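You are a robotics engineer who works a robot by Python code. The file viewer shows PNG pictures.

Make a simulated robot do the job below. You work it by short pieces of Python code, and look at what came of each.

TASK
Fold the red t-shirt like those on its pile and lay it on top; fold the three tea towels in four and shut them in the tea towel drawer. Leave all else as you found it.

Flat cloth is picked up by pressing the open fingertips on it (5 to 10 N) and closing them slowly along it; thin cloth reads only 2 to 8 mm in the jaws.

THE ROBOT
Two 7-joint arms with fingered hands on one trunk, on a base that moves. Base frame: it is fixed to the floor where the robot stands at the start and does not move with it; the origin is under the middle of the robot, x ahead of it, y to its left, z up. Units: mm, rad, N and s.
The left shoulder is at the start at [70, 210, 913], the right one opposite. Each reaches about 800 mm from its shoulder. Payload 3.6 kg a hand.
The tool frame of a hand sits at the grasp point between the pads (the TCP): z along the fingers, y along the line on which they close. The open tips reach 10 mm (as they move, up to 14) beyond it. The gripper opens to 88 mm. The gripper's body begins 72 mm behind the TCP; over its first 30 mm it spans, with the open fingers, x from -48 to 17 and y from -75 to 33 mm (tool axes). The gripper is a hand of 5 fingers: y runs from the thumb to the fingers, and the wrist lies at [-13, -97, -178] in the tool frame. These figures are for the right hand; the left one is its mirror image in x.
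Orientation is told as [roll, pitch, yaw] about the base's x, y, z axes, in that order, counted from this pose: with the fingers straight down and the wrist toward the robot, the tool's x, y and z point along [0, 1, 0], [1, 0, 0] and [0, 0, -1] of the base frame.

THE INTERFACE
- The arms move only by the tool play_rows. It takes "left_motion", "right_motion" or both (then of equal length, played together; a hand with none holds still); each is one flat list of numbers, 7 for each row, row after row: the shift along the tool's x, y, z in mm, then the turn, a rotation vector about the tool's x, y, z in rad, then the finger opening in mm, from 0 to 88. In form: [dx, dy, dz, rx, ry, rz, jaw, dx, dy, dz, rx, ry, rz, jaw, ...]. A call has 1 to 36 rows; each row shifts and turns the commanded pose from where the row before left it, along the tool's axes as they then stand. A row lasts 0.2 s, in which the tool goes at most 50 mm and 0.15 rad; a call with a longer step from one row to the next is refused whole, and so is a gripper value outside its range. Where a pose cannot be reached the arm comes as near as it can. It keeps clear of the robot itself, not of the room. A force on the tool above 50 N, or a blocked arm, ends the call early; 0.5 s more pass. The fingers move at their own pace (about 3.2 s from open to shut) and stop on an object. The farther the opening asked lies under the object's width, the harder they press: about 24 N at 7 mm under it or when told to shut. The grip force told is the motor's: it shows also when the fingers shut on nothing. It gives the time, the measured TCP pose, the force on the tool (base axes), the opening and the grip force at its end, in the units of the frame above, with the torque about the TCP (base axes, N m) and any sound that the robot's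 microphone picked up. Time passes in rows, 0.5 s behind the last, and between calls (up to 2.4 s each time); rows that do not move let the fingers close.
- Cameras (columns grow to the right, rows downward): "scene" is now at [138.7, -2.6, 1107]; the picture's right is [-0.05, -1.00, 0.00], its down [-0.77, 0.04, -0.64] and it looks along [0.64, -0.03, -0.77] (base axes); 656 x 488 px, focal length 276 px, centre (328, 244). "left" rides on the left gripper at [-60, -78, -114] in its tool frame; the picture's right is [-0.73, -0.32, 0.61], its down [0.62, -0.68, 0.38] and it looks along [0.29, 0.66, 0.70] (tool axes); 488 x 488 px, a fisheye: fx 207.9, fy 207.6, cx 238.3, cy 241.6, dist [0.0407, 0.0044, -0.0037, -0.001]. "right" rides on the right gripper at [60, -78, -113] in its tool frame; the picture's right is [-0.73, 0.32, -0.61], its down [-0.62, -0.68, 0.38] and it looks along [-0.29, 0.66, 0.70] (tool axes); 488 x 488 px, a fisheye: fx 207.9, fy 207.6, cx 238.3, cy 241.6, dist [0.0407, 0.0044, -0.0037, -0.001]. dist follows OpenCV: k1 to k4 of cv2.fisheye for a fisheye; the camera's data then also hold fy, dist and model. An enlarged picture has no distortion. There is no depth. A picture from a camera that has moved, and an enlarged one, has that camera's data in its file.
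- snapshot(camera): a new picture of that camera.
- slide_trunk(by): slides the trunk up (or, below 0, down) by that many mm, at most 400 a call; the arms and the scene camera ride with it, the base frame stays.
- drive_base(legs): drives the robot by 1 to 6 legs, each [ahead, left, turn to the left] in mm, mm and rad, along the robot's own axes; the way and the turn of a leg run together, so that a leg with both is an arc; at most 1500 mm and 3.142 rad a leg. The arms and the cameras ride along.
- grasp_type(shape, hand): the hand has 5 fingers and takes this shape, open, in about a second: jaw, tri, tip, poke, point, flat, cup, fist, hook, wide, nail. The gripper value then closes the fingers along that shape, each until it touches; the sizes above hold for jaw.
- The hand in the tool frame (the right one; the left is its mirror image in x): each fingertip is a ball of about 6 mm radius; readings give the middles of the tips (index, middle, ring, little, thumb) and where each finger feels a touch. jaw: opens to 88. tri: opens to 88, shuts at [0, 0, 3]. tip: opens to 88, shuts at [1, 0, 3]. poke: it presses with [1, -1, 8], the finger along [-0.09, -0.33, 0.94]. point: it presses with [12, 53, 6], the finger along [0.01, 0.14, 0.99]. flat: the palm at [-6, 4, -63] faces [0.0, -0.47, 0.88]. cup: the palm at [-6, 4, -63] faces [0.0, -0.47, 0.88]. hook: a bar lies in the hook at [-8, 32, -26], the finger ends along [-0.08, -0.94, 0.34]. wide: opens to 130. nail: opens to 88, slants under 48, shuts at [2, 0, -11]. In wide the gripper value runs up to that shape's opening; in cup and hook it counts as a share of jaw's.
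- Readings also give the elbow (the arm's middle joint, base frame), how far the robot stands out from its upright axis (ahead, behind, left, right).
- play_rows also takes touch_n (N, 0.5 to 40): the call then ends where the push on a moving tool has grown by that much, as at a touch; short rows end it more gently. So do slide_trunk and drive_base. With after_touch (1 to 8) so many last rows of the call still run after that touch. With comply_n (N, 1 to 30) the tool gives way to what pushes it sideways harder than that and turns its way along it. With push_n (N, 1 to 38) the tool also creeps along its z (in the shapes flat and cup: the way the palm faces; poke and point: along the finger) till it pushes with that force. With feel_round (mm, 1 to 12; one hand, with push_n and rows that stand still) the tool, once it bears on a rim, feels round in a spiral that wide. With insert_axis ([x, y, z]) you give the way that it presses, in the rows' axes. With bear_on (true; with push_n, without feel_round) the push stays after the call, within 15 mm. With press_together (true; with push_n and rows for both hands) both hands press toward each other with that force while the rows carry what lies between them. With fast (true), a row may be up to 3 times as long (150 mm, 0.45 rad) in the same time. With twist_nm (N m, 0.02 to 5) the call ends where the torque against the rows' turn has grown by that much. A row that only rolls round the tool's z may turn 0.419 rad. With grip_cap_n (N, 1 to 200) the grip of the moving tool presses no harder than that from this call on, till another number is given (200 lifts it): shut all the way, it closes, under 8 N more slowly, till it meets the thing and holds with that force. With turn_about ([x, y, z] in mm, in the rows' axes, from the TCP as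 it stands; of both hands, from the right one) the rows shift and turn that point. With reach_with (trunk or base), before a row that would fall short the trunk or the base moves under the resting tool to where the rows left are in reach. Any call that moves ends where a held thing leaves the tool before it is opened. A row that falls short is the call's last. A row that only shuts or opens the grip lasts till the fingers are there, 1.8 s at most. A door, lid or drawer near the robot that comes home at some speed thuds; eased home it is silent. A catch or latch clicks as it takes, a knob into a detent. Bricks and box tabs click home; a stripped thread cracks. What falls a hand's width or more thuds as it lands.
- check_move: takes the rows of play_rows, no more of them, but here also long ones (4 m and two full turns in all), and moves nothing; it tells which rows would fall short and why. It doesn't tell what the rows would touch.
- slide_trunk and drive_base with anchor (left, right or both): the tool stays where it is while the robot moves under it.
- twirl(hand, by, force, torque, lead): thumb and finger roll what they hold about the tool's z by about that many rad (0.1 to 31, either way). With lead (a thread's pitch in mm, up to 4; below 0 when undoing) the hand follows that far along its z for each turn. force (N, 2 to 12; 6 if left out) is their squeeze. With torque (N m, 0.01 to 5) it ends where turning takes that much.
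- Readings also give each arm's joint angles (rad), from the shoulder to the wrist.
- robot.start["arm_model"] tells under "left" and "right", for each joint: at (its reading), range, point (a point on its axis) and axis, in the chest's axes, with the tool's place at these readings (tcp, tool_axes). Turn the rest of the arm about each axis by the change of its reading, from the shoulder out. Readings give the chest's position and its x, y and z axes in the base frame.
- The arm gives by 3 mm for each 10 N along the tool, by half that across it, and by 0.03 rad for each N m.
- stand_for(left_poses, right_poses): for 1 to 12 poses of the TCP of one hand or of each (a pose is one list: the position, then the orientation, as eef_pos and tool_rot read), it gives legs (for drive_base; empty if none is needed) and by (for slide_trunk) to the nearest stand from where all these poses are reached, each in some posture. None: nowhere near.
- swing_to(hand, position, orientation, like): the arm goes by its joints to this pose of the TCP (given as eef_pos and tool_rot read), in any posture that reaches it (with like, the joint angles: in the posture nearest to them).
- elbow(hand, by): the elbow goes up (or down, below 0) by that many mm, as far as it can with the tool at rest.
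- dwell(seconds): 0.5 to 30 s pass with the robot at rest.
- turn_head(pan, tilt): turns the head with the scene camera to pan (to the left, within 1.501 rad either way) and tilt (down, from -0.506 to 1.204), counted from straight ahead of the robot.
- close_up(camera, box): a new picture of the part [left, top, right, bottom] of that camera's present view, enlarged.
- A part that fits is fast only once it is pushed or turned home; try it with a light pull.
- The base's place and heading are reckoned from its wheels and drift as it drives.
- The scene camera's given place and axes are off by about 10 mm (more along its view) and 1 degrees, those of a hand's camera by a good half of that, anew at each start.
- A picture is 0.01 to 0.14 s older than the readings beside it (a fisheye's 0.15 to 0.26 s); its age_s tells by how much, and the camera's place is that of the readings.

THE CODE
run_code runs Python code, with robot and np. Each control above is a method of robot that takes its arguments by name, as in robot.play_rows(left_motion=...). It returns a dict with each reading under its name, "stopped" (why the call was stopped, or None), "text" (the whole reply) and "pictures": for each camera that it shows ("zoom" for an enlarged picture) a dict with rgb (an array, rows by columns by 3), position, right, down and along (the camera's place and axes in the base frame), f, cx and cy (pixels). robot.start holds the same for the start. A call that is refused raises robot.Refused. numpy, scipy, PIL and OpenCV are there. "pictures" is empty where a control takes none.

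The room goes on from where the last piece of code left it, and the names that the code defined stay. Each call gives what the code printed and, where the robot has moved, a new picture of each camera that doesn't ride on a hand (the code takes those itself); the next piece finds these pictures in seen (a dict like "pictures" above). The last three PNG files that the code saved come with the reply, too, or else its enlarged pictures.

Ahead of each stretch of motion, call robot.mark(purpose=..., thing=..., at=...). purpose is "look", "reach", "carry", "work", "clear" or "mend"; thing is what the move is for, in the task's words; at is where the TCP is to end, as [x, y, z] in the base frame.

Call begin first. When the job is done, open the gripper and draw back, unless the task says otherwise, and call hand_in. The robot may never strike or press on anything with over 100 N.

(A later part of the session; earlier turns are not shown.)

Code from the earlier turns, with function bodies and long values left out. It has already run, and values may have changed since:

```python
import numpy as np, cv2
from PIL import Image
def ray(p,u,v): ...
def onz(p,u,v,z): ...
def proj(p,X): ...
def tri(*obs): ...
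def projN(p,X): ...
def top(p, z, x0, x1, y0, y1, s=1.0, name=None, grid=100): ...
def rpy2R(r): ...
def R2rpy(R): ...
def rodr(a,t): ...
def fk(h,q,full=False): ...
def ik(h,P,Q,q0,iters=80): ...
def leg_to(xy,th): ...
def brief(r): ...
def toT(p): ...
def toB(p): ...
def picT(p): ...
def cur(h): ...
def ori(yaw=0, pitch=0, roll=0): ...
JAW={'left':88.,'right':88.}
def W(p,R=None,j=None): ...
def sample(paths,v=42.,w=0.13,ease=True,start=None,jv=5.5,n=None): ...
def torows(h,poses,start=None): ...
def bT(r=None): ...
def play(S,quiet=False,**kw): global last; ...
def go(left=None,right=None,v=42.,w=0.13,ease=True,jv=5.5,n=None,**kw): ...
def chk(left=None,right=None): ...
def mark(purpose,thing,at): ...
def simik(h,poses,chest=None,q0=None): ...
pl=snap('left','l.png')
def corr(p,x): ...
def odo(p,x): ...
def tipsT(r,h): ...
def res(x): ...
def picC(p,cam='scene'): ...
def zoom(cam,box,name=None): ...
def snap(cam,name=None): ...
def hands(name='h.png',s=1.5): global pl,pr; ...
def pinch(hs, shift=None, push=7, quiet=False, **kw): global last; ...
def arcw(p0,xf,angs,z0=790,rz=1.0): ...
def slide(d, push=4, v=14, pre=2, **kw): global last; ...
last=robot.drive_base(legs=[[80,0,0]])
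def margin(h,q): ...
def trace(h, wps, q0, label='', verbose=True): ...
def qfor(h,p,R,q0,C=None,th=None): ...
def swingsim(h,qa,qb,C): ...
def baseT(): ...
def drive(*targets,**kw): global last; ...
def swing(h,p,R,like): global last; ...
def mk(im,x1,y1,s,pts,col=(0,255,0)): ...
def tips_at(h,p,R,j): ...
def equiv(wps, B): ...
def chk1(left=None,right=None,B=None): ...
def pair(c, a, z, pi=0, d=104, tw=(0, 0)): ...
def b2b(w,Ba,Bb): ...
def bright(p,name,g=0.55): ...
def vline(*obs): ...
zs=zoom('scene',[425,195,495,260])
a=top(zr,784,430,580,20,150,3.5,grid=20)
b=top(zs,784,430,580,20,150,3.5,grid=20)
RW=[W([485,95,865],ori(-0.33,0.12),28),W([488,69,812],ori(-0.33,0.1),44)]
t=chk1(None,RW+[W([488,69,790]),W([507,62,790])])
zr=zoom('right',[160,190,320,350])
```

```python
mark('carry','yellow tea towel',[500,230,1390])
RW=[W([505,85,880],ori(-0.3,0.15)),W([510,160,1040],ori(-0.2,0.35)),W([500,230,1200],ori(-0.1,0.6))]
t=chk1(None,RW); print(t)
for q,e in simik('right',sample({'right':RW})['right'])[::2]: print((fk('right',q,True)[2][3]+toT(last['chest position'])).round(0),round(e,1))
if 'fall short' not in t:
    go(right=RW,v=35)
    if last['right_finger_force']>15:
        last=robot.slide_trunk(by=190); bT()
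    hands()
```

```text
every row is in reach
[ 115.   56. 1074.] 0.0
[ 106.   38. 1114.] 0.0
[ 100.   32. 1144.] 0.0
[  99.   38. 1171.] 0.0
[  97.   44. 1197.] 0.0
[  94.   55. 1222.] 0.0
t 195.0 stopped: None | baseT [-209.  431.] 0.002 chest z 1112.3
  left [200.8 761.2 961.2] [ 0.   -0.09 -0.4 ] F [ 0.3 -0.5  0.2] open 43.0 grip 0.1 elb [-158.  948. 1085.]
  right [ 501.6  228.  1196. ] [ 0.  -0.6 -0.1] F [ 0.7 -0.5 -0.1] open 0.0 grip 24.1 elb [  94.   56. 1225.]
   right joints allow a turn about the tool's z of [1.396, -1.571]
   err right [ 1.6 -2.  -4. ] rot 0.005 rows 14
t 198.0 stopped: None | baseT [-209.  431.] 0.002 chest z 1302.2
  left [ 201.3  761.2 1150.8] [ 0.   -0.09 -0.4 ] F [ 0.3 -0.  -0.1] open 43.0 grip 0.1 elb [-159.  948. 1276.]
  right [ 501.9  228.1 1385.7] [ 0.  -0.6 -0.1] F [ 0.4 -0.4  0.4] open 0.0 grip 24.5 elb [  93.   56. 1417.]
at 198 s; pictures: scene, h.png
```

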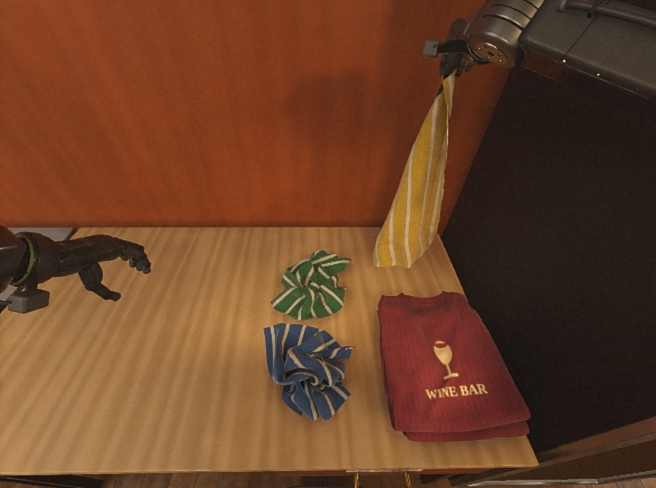

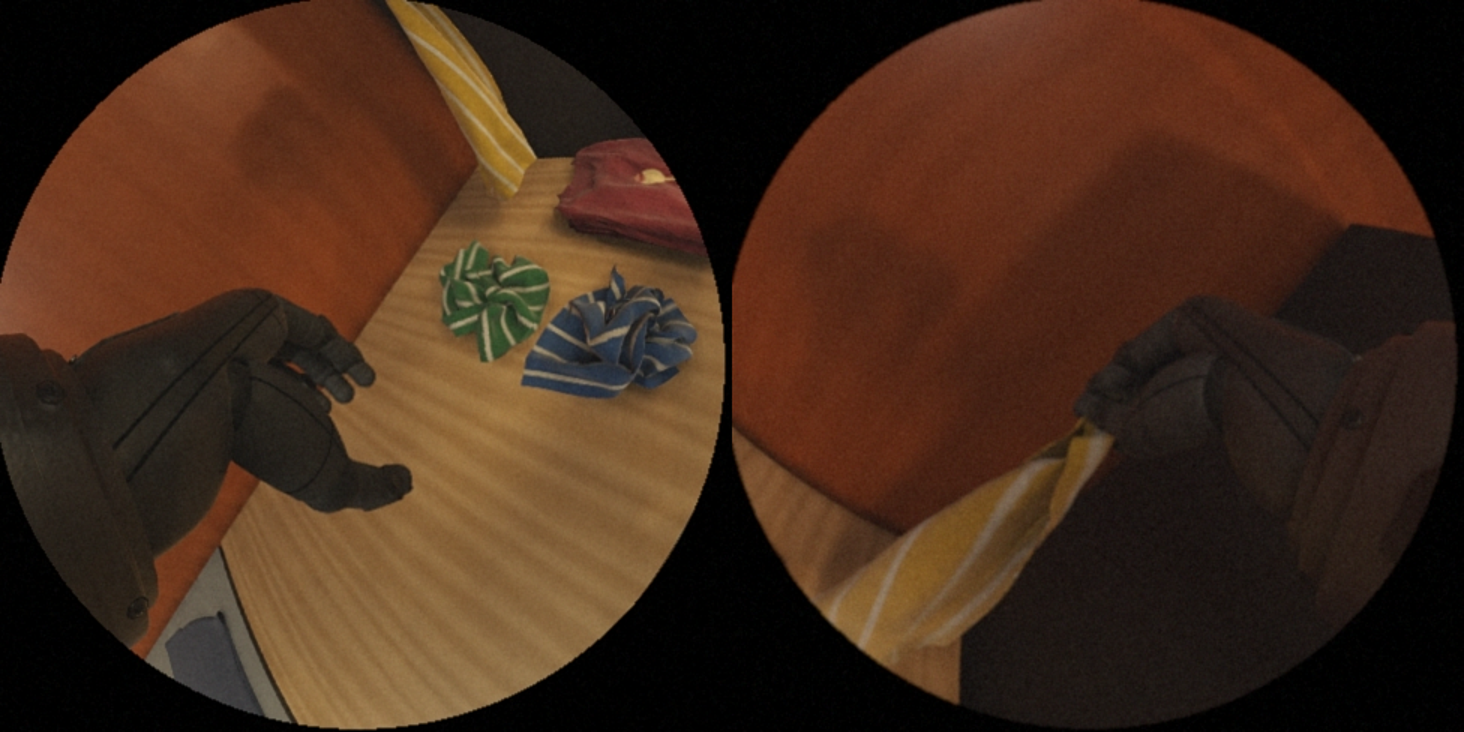

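```python
zs=zoom('scene',[290,60,530,290],'a.png'); zl=zoom('left',[250,0,400,150],'b.png')
Sx=snap('scene')
print(tri((Sx,378,266),(pl,505/1.5,199/1.5)),tri((Sx,408,268),(pl,536/1.5,158/1.5)))
```

```text
(array([495.4, 279.7, 859.7]), [4.3, 4.3]) (array([433.8, 208.9, 916.1]), [1.4, 1.4])
at 201 s; pictures: a.png, b.png
```

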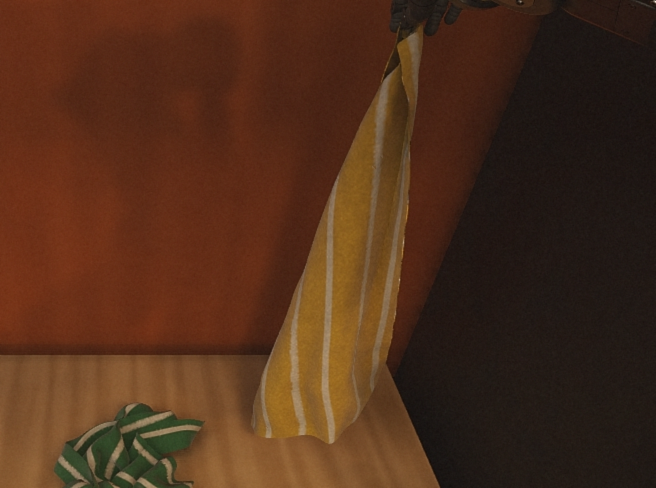

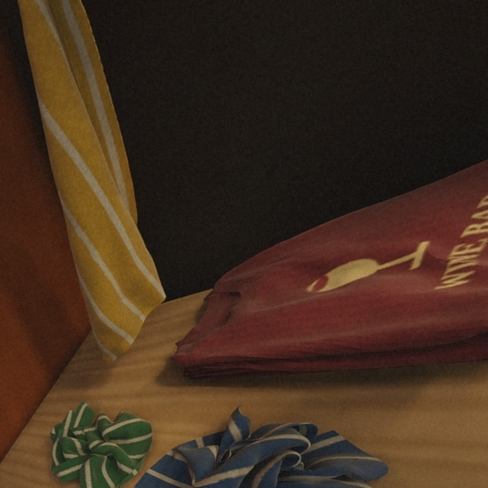

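```python
mark('carry','yellow tea towel',[230,830,1390])
drive((-290,880,0))
RW=[W([330,740,1395],ori(0.5,0.6)),W([230,830,1390],ori(1.2,0.6))]
t=chk1(None,RW); print(t)
if 'fall short' not in t:
    go(right=RW,v=25,w=0.1)
    hands(); zs=zoom('scene',[200,90,520,400],'a.png')
```

```text
t 204.8 stopped: None | baseT [-299.  872.] 0.009 chest z 1302.2
  left [ 115.  1203.9 1150.9] [-0.   -0.09 -0.39] F [ 0.1  0.2 -0.5] open 43.0 grip 0.1 elb [-245. 1389. 1276.]
  right [ 417.3  672.1 1387. ] [ 0.  -0.6 -0.1] F [ 0.7 -0.8  0.1] open 0.0 grip 24.0 elb [  10.  497. 1417.]
every row is in reach
t 208.3 stopped: None | baseT [-299.  872.] 0.009 chest z 1302.3
  left [ 115.4 1202.7 1151.1] [ 0.   -0.09 -0.39] F [ 0.2 -0.1 -0.4] open 43.0 grip 0.2 elb [-245. 1389. 1276.]
  right [ 230.   828.5 1389.7] [-0.  -0.6  1.2] F [-0.8 -1.   0.2] open 0.0 grip 24.3 elb [  -4.  455. 1364.]
   right joints allow a turn about the tool's z of [2.793, -0.873]
   err right [-0.  -1.5 -0.3] rot 0.003 rows 14
at 209 s; pictures: scene, h.png, a.png
```

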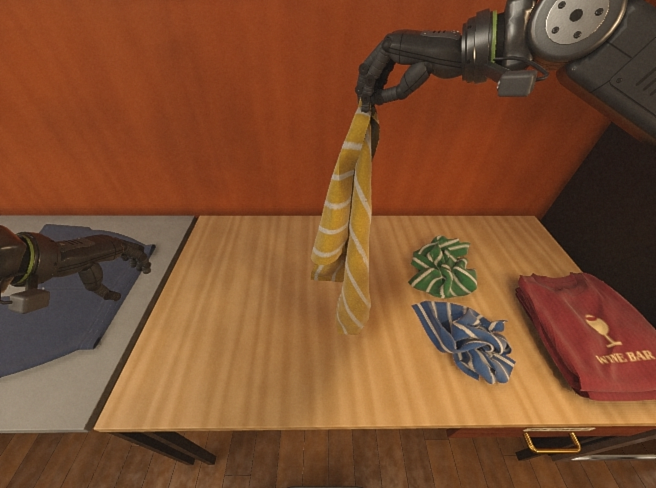

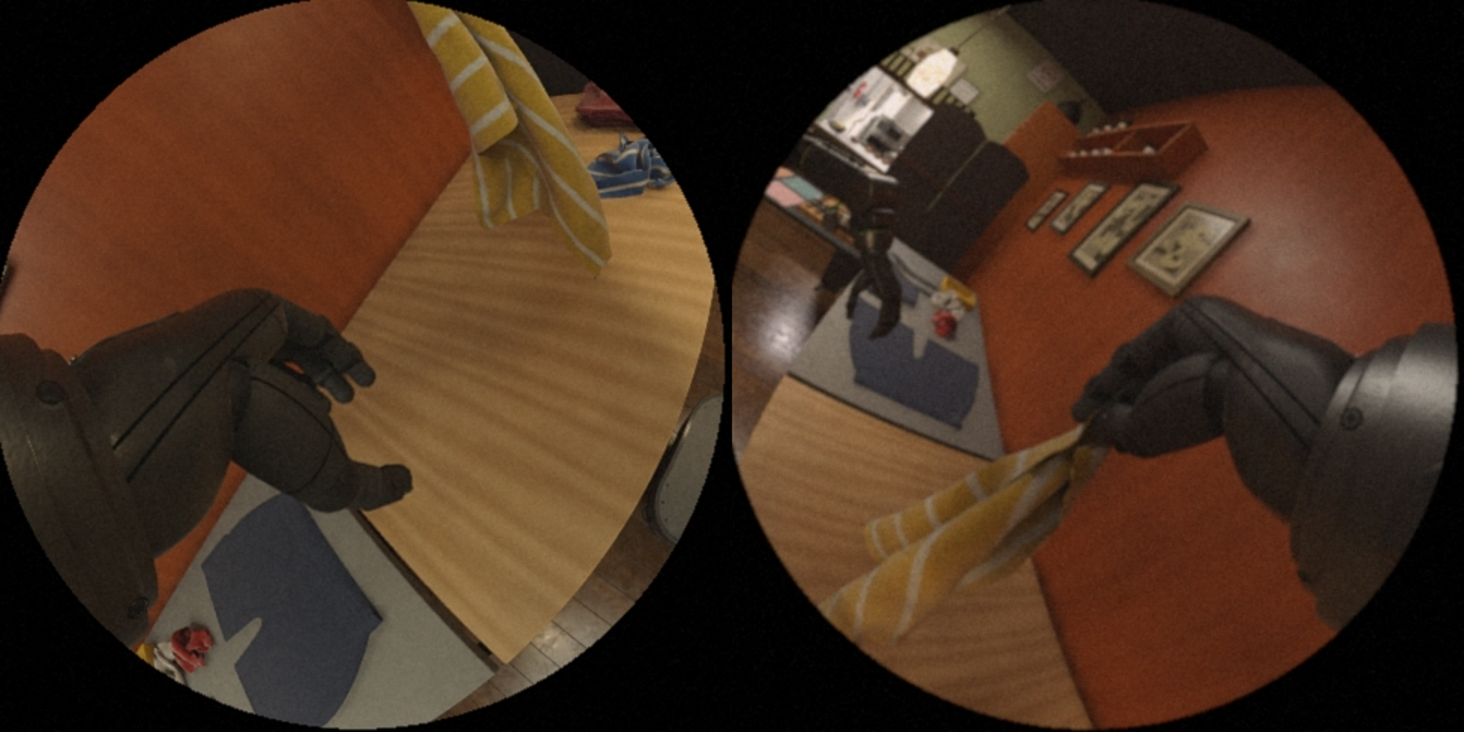

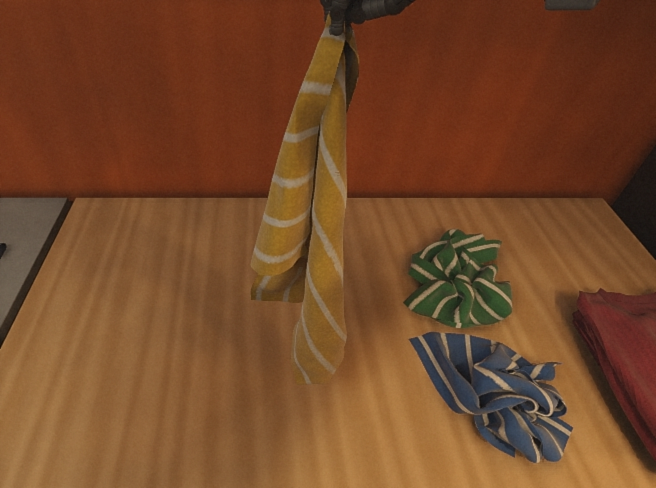

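```python
zs=zoom('scene',[280,200,390,345]); bright(zs,'a.png',0.8); zl=zoom('left',[265,0,425,190]); bright(zl,'b.png',0.8); zr=zoom('right',[55,300,200,440]); bright(zr,'c.png',0.7)
```

```text
at 212 s; pictures: a.png, b.png, c.png
```

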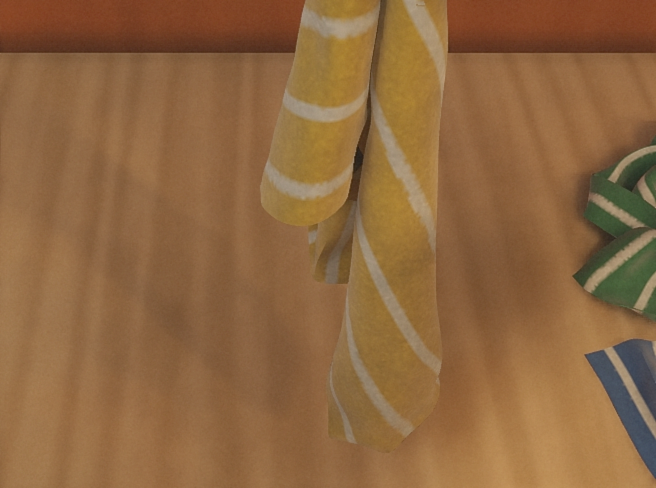

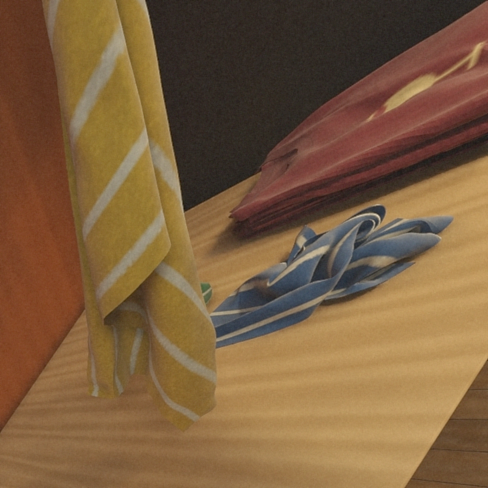

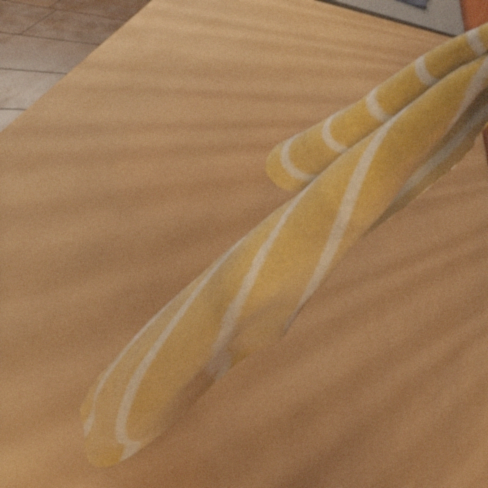

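```python
zs=zoom('scene',[270,190,400,350]); bright(zs,'a.png',0.8); zl=zoom('left',[265,0,425,190]); bright(zl,'b.png',0.8); zs2=zoom('scene',[270,190,400,350]); 
print(np.abs(zs['rgb'].astype(int)-zs2['rgb']).mean())
zt=zoom('scene',[310,80,420,200]); bright(zt,'c.png',0.7)
```

```text
1.747974768425963
at 213 s; pictures: a.png, b.png, c.png
```

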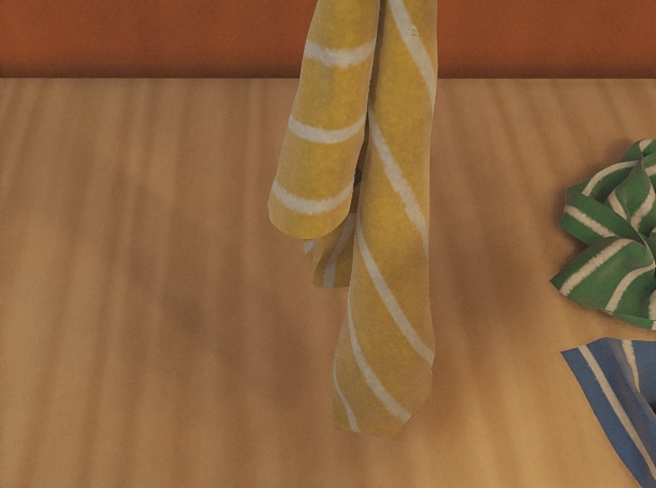

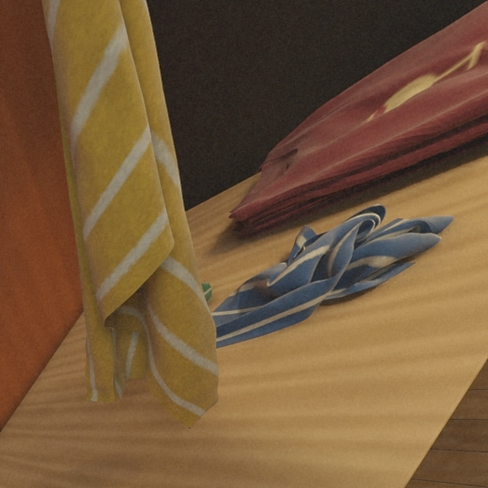

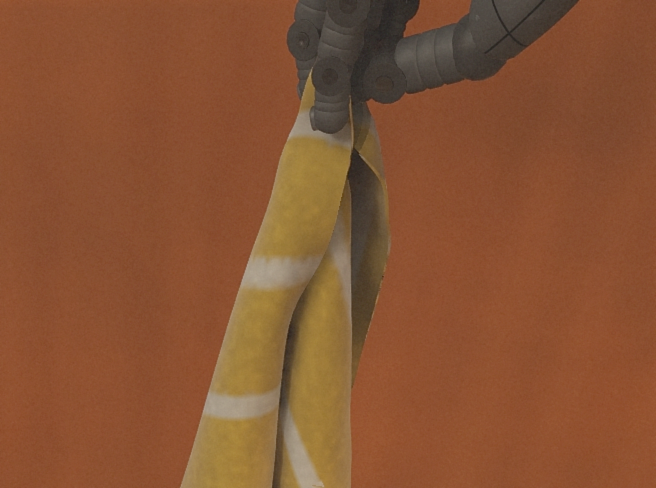

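```python
def epi(pa,u,v,pb,img,zs_=np.linspace(800,1400,61),col=(255,0,0)):
    o,d=ray(pa,u,v); P=[proj(pb,o+d*(z-o[2])/d[2]) for z in zs_]
    cv2.polylines(img,[np.int32(P)],False,col,1)
print('corner',tri((zs,349,212),(zl,174,247)))
print('s6 end',tri((zs,354,186),(zl,165,213)))
print('s5 end',tri((zs,365,119),(zl,149,134)))
print('s4 end',tri((zs,374,42),(zl,124,32)))
print('bottom',tri((zs,385,440),(zl,191,427)), 'stripe end',tri((zs,358,431),(zl,203,413)),tri((zs,408,416),(zl,217,371)))
print('far',tri((zs,318,286),(zl,92,401)))
img=zl['rgb'].copy()
for uv,c in (((349,212),(255,0,0)),((310,238),(0,255,0)),((270,222),(0,0,255)),((385,440),(255,255,0)),((358,431),(255,0,255)),((318,286),(0,255,255))): epi(zs,*uv,zl,img,col=c)
Image.fromarray(img).resize((976,976)).save('a.png')
```

```text
corner (array([ 201.3,  850. , 1103.7]), [8.9, 8.9])
s6 end (array([ 204.4,  847.9, 1129.8]), [5.7, 5.7])
s5 end (array([ 211.2,  843.5, 1181.8]), [4.7, 4.7])
s4 end (array([ 218.8,  841.3, 1234.4]), [3.2, 3.2])
bottom (array([216.6, 802.5, 784.5]), [1.1, 1.1]) stripe end (array([185.8, 832.4, 856. ]), [0.9, 0.9]) (array([183. , 793.9, 895.6]), [2.7, 2.7])
far (array([311.7, 870.2, 919. ]), [17.2, 17.2])
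at 213 s; pictures: a.png
```

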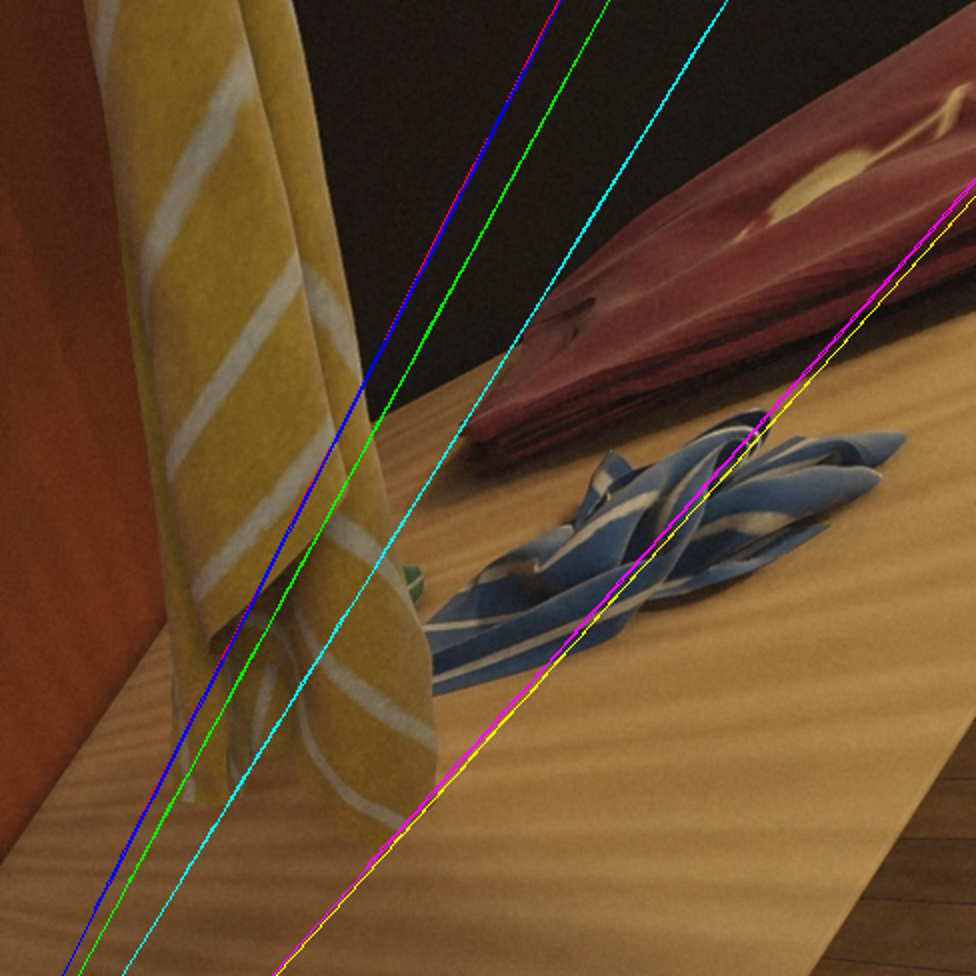

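```python
def ony(p,u,v,y):
    o,d=ray(p,u,v); return o+d*(y-o[1])/d[1]
def onx(p,u,v,x):
    o,d=ray(p,u,v); return o+d*(x-o[0])/d[0]
print('tube far/near',ony(zl,98,300,870),ony(zl,105,322,870),ony(zl,174,247,862),'left/right',onx(zs,269,210,222),onx(zs,353,205,210),'front bottom',tri((zs,310,238),(zl,174,247)),'far lobe',ony(zl,85,330,850))
RL=ori(-0.15,0.15,-1.2)
LW=[W([160,1090,1150],ori(-0.25,0.12,-0.6),60),W([222,960,1135],RL,76)]
t=chk1(LW+[W([220,870,1118])]); print(t)
if 'fall short' not in t:
    mark('reach','yellow tea towel',[220,870,1118])
    go(left=LW,v=35)
    hands(); zs=zoom('scene',[220,170,400,330]); bright(zs,'a.png',0.8)
```

```text
tube far/near [ 264.57557359  870.         1087.69051493] [ 263.91705088  870.         1059.41558449] [ 188.0213627   862.         1103.80552404] left/right [ 222.          903.63703025 1094.69123622] [ 210.          848.25781699 1114.20569558] front bottom (array([ 182.2,  875.7, 1111.2]), [1.6, 1.6]) far lobe [ 311.46700345  850.         1043.87287236]
every row is in reach
t 216.2 stopped: None | baseT [-299.  872.] 0.009 chest z 1301.3
  left [ 222.   960.1 1135.7] [-1.2  -0.15 -0.15] F [-4.   0.4 -0.2] open 76.3 grip 0.1 elb [ -72. 1338. 1225.]
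  right [ 229.8  827.8 1389.8] [-0.  -0.6  1.2] F [-0.3 -1.4  0. ] open 0.0 grip 23.7 elb [  -5.  453. 1364.]
   left joints allow a turn about the tool's z of [1.571, -2.443]
   err left [-0.   0.1  0.7] rot 0.003 rows 11
at 216 s; pictures: scene, h.png, a.png
```

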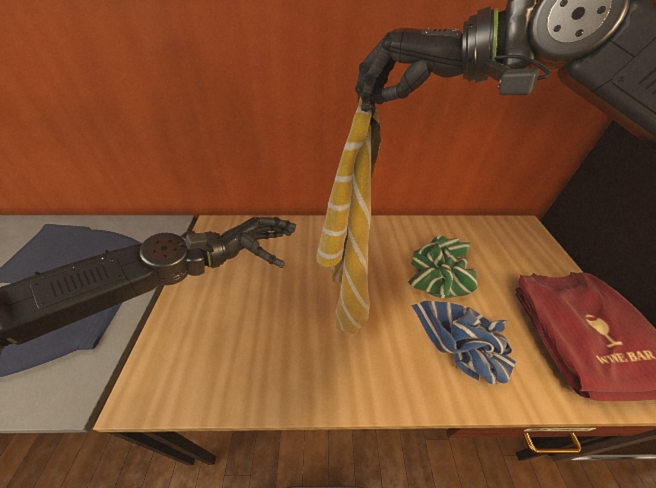

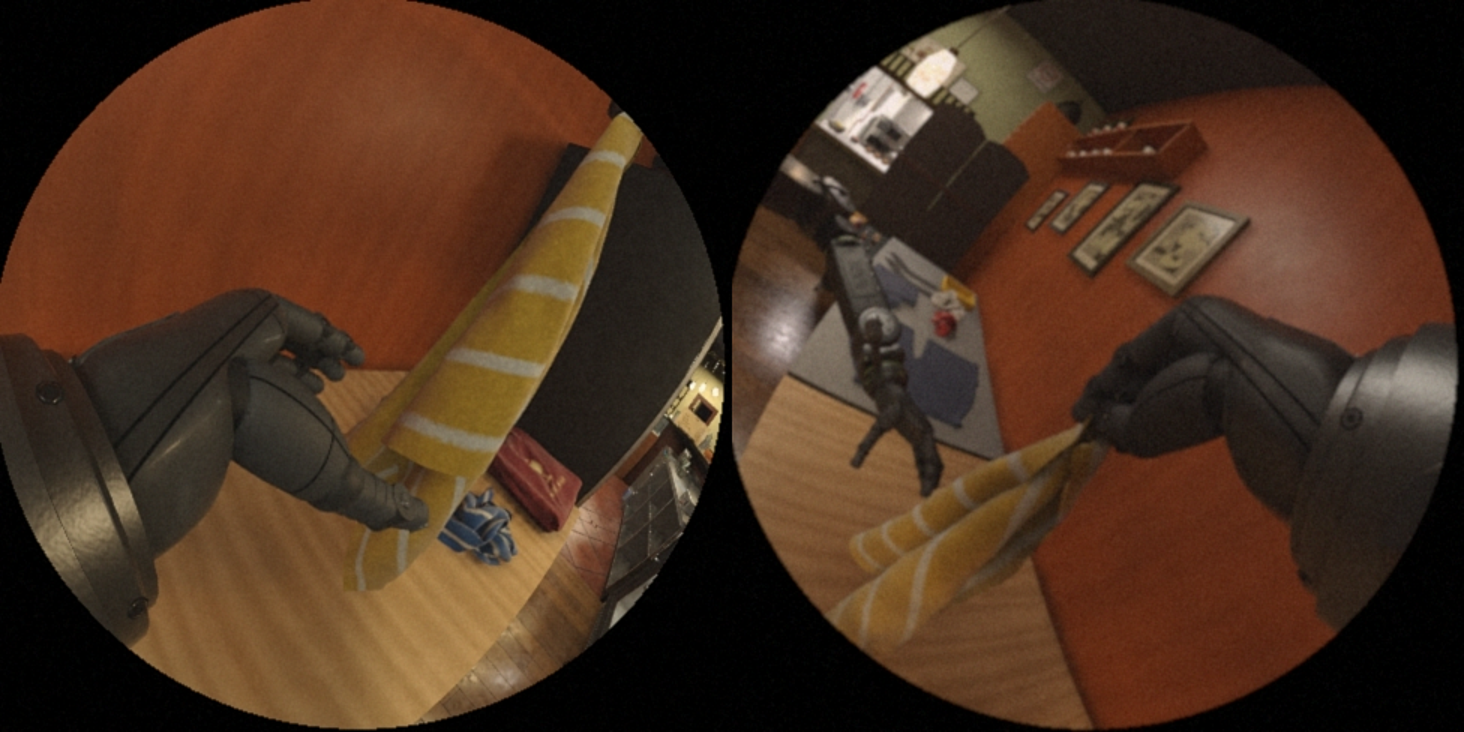

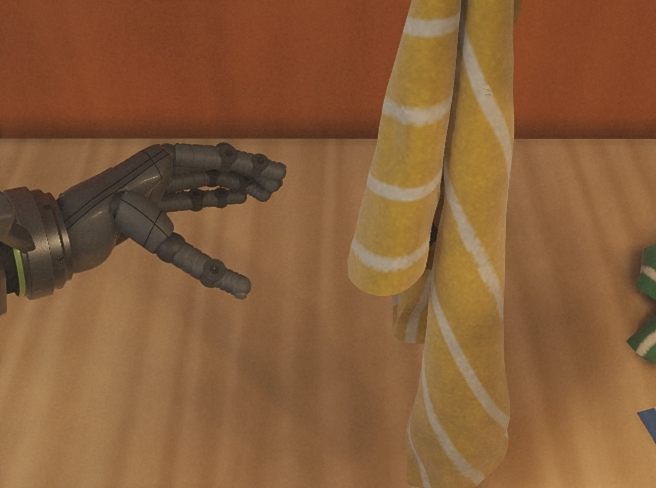

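```python
def shut(hs,j=0,n=1,**kw):
    global last
    last=robot.play_rows(**{h+'_motion':[0,0,0,0,0,0,float(j)]*n for h in hs},**kw)
    for h in hs: JAW[h]=j
    bT()
go(left=[W([226,920,1124],None,88),W([222,876,1119],None,80),W([220,874,1119],None,40),W([220,874,1119],None,14)],v=14,ease=False,quiet=True)
shut(['left'],0,2)
print(last['left_fingertips'])
hands(); zs=zoom('scene',[220,170,400,330]); bright(zs,'a.png',0.8)
```

```text
t 225.1 stopped: None | baseT [-299.  872.] 0.009 chest z 1301.3
  left [ 219.2  874.2 1118.8] [-1.2  -0.15 -0.15] F [-3.8  0.3  0.1] open 2.4 grip 23.9 elb [ -15. 1295. 1234.]
  right [ 230.2  827.4 1389.5] [-0.  -0.6  1.2] F [-0.4 -0.9 -0.2] open 0.0 grip 23.5 elb [  -5.  453. 1364.]
   left_mean force [-3.71, 1.09, -0.03]
   right_mean force [-0.63, -1.08, -0.14]
   left joints allow a turn about the tool's z of [1.571, -2.618]
[[-7.7, 6.9, 2.7], [10.7, 8.3, 2.5], [22.8, 4.0, 0.4], [36.3, 4.8, -9.7], [-0.9, -2.1, -0.4]]
at 226 s; pictures: scene, h.png, a.png
```

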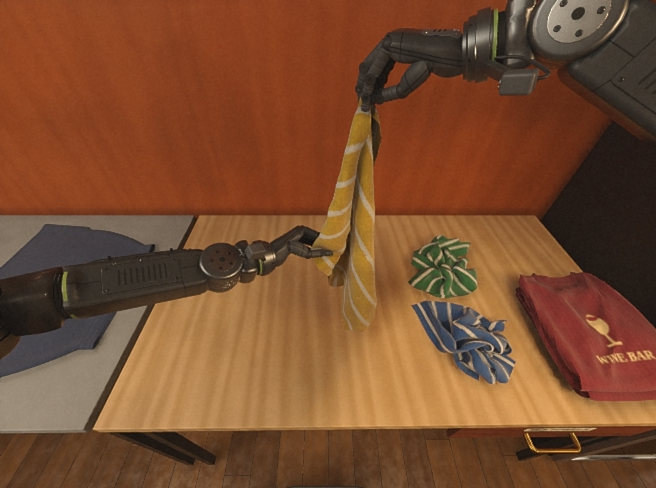

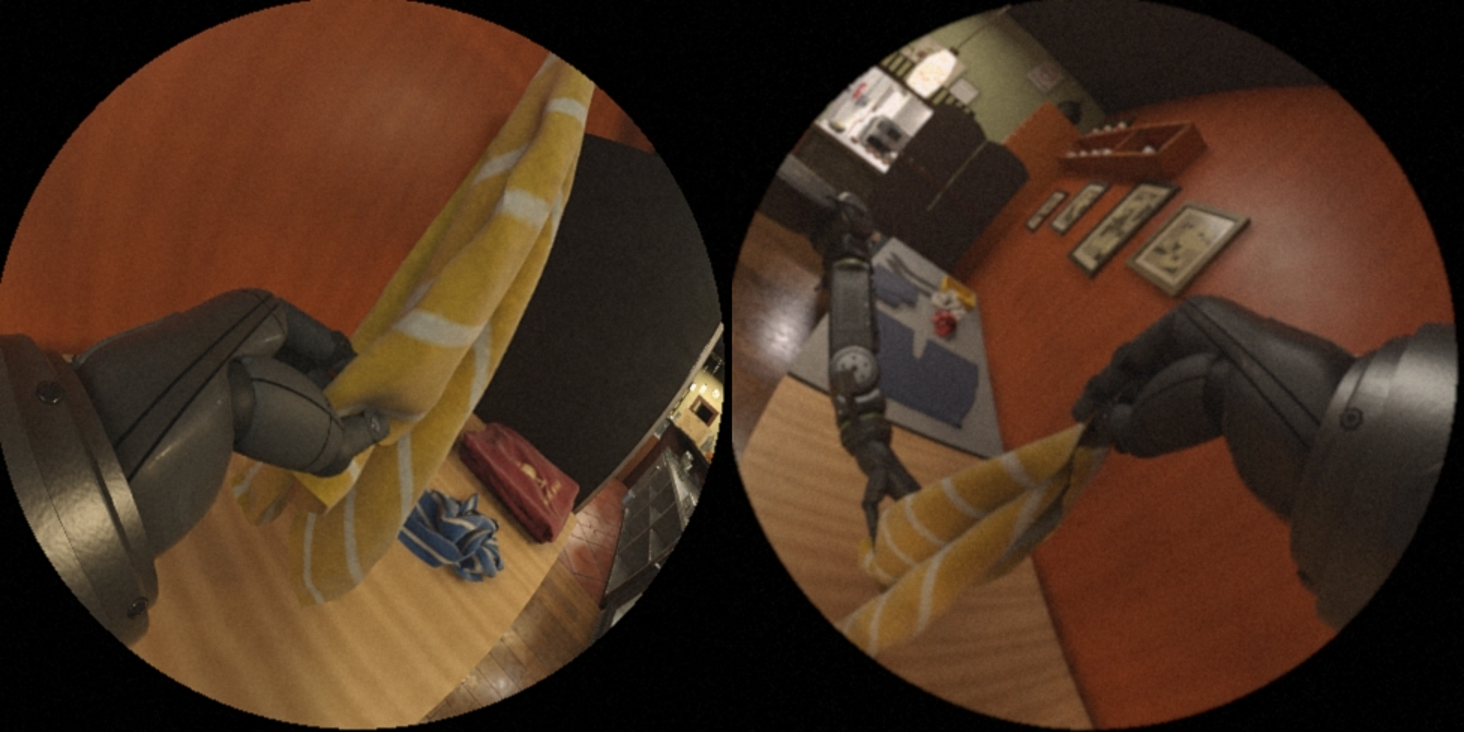

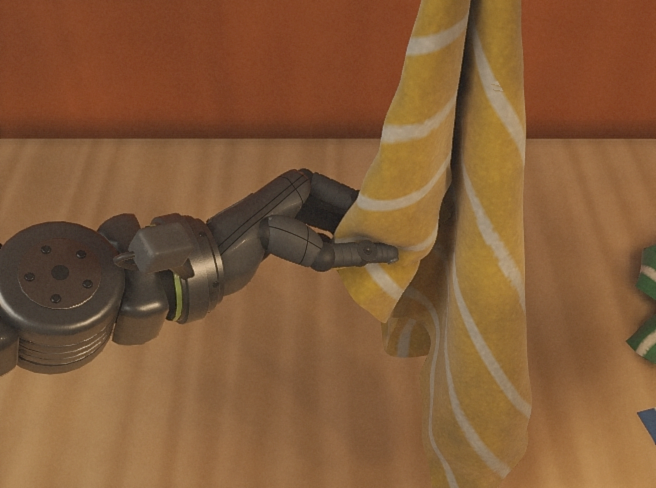

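```python
LW=[W([220,960,1160],ori(-0.2,0.2,-0.85)),W([220,1045,1250],ori(-0.3,0.3,-0.45)),W([220,1080,1320],ori(-0.35,0.35,-0.15))]
RW=[W([226,822,1385],ori(1.15,0.6)),W([222,812,1360],ori(1.05,0.55)),W([220,808,1330],ori(0.95,0.5))]
t=chk1(LW,RW); print(t)
if 'fall short' not in t:
    mark('work','yellow tea towel',[220,1080,1320])
    go(LW,RW,v=25)
    hands(); zs=zoom('scene',[140,90,440,380]); bright(zs,'a.png',0.8)
```

```text
every row is in reach
t 231.0 stopped: None | baseT [-299.  872.] 0.009 chest z 1301.9
  left [ 221.  1080.2 1319.5] [-0.15 -0.35 -0.35] F [-0.2 -1.3 -1.8] open 0.3 grip 23.9 elb [-131. 1356. 1406.]
  right [ 219.8  808.6 1330.1] [ 0.   -0.5   0.95] F [-0.1 -0.1  0.5] open 0.0 grip 23.6 elb [ -37.  429. 1377.]
   left joints allow a turn about the tool's z of [1.571, -1.92]
   right joints allow a turn about the tool's z of [2.793, -1.396]
   err left [ 1.   0.2 -0.5] rot 0.005 rows 13
   err right [-0.2  0.6  0.1] rot 0.004 rows 13
at 232 s; pictures: scene, h.png, a.png
```

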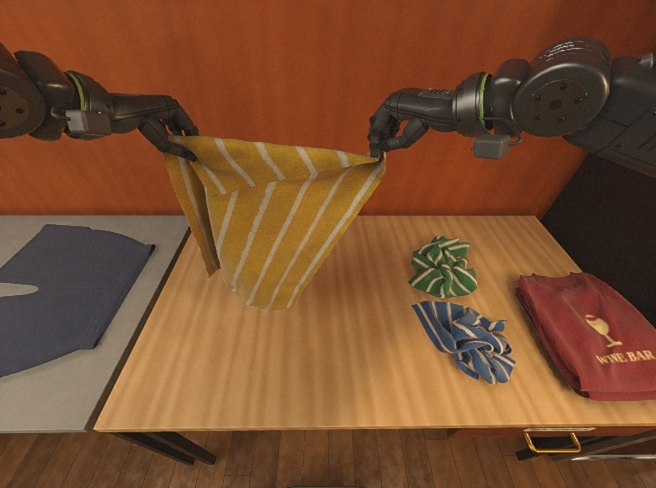

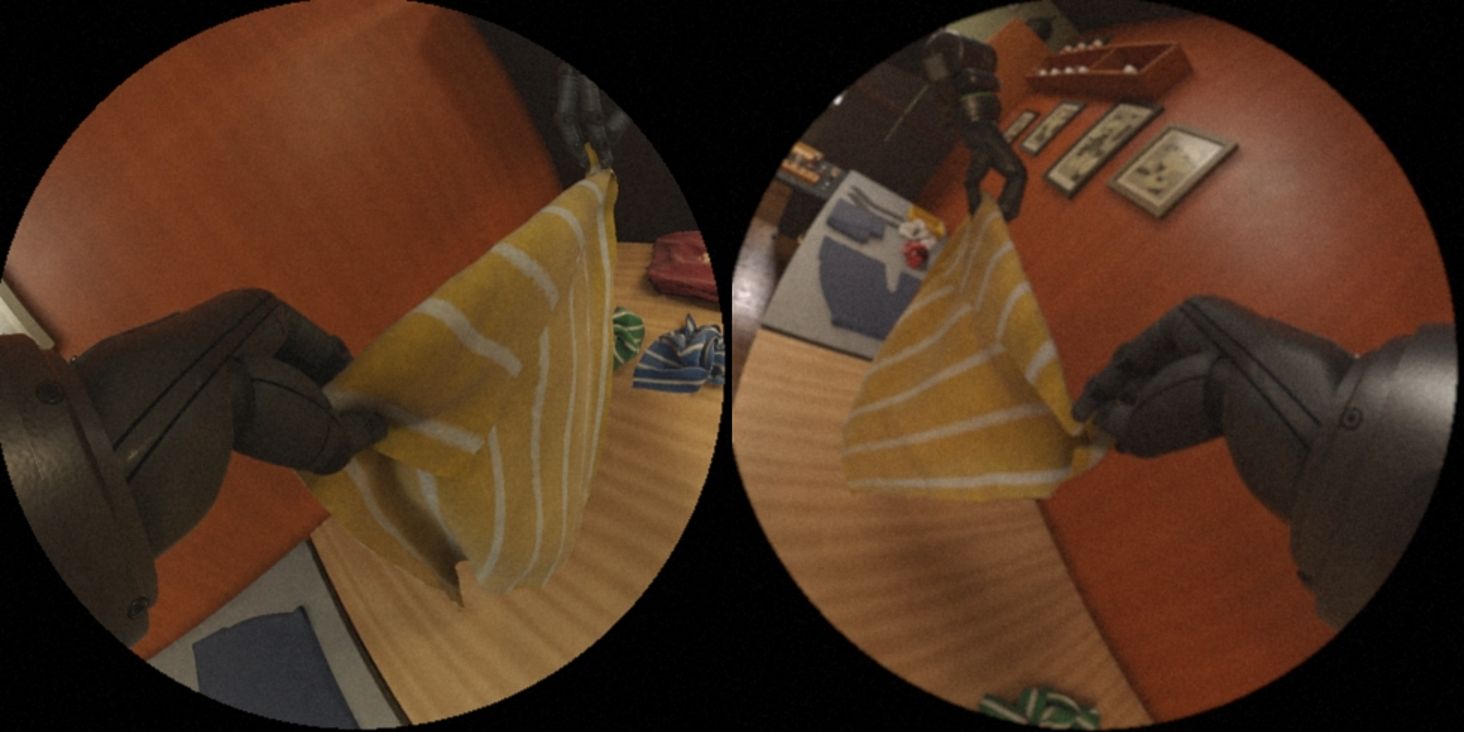

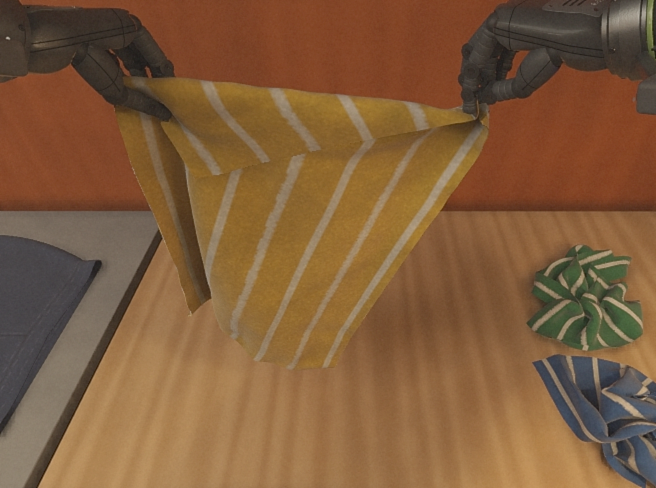

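```python
LW=[W([340,1076,1255],ori(-0.2,0.45,0)),W([425,1075,1185],ori(-0.1,0.5,0))]
RW=[W([340,806,1320],ori(0.7,0.55)),W([425,808,1262],ori(0.5,0.55))]
LW2=[W([320,1076,1090],ori(-0.2,0.4)),W([210,1076,960],ori(-0.35,0.35)),W([130,1076,860],ori(-0.5,0.3))]
RW2=[W([290,808,1160],ori(0.5,0.45)),W([160,808,1010],ori(0.55,0.35)),W([70,808,880],ori(0.6,0.3))]
t=chk1(LW+LW2,RW+RW2); print(t)
if 'fall short' not in t:
    mark('work','yellow tea towel',[130,1076,860])
    go(LW+LW2,RW+RW2,v=26)
    hands(); zs=zoom('scene',[170,200,450,430]); bright(zs,'a.png',0.8); top(zs,781,0,600,700,1200,1.2,'b.png',grid=50)
```

```text
every row is in reach
t 241.2 stopped: None | baseT [-299.  872.] 0.009 chest z 1301.5
  left [ 130.  1076.   859.9] [ 0.  -0.3 -0.5] F [ 0.1 -1.5 -0.6] open 0.3 grip 24.5 elb [ -94. 1343. 1203.]
  right [ 69.  809.  880.7] [-0.   -0.3   0.59] F [0.3 0.8 0.4] open 0.0 grip 23.7 elb [ -63.  451. 1144.]
   left joints allow a turn about the tool's z of [4.887, -1.047]
   right joints allow a turn about the tool's z of [0.698, -4.712]
   err left [ 0.   0.  -0.1] rot 0.003 rows 31
   err right [-1.   1.   0.7] rot 0.007 rows 31
at 241 s; pictures: scene, h.png, a.png, b.png
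```

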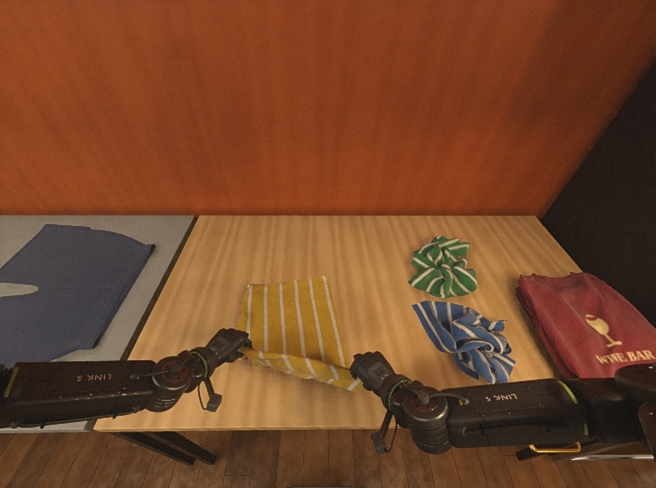

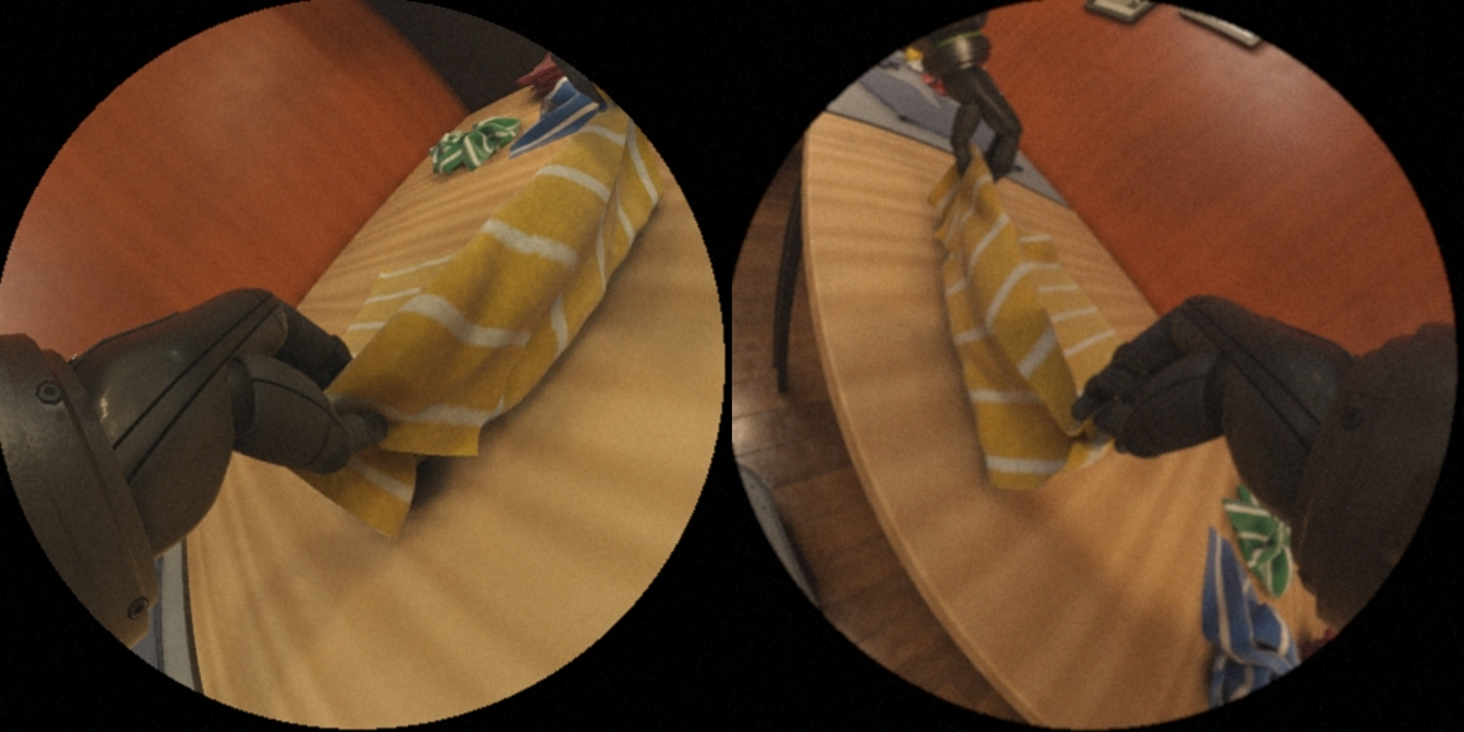

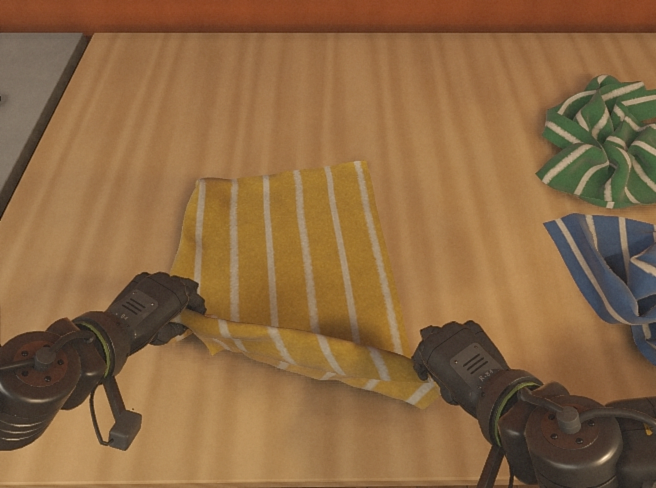

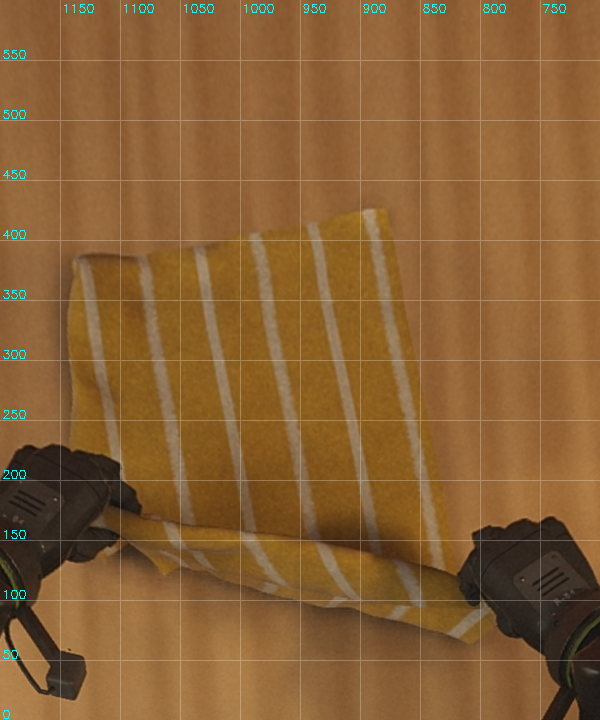

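```python
za=zoom('scene',[225,265,300,340]); bright(za,'a.png',0.8); zl=zoom('left',[190,240,350,380]); bright(zl,'b.png',0.8)
```

```text
at 241 s; pictures: a.png, b.png
```

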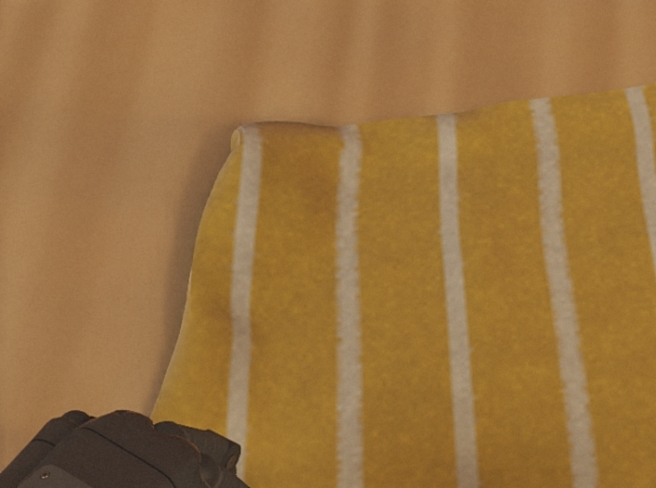

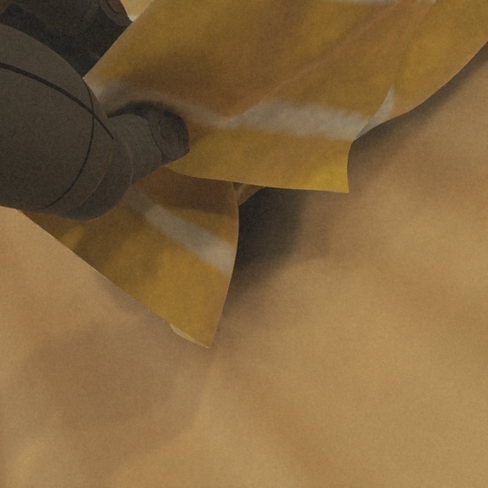

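```python
print('corner',tri((zl,349,192),(zs,211,355)))
LW=[W([135,1078,830],ori(-0.5,0.2),0),W([165,1078,805],ori(-0.5,0.05),0),W([178,1078,808],ori(-0.5,0.05),30),W([170,1110,870],ori(-0.55,0.1),44)]
RW=[W([80,812,850],ori(0.6,0.25)),W([105,812,830],ori(0.6,0.2)),W([110,812,830]),W([110,812,830])]
t=chk1(LW,RW); print(t)
if 'fall short' not in t:
    mark('work','yellow tea towel',[165,1078,805])
    go(LW,RW,v=[14,14,10,25])
    hands(); zs=zoom('scene',[190,270,400,430]); bright(zs,'a.png',0.8); top(zs,781,0,450,750,1200,1.5,'b.png',grid=50)
```

```text
corner (array([ 111.5, 1058.2,  804.1]), [0.5, 0.5])
every row is in reach
t 244.8 stopped: None | baseT [-299.  872.] 0.009 chest z 1302.6
  left [ 170.6 1109.4  869.8] [ 0.   -0.1  -0.55] F [-0.2 -0.  -0.3] open 42.7 grip 0.0 elb [ -52. 1332. 1252.]
  right [109.8 812.5 829. ] [ 0.  -0.2  0.6] F [-0.3  0.   0.1] open 0.0 grip 24.5 elb [ -37.  482. 1137.]
   left joints allow a turn about the tool's z of [5.236, -2.269]
   right joints allow a turn about the tool's z of [0.873, -5.411]
   err left [ 0.6 -0.6 -0.2] rot 0.005 rows 15
   err right [-0.2  0.5 -1. ] rot 0.003 rows 15
at 245 s; pictures: scene, h.png, a.png, b.png
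```

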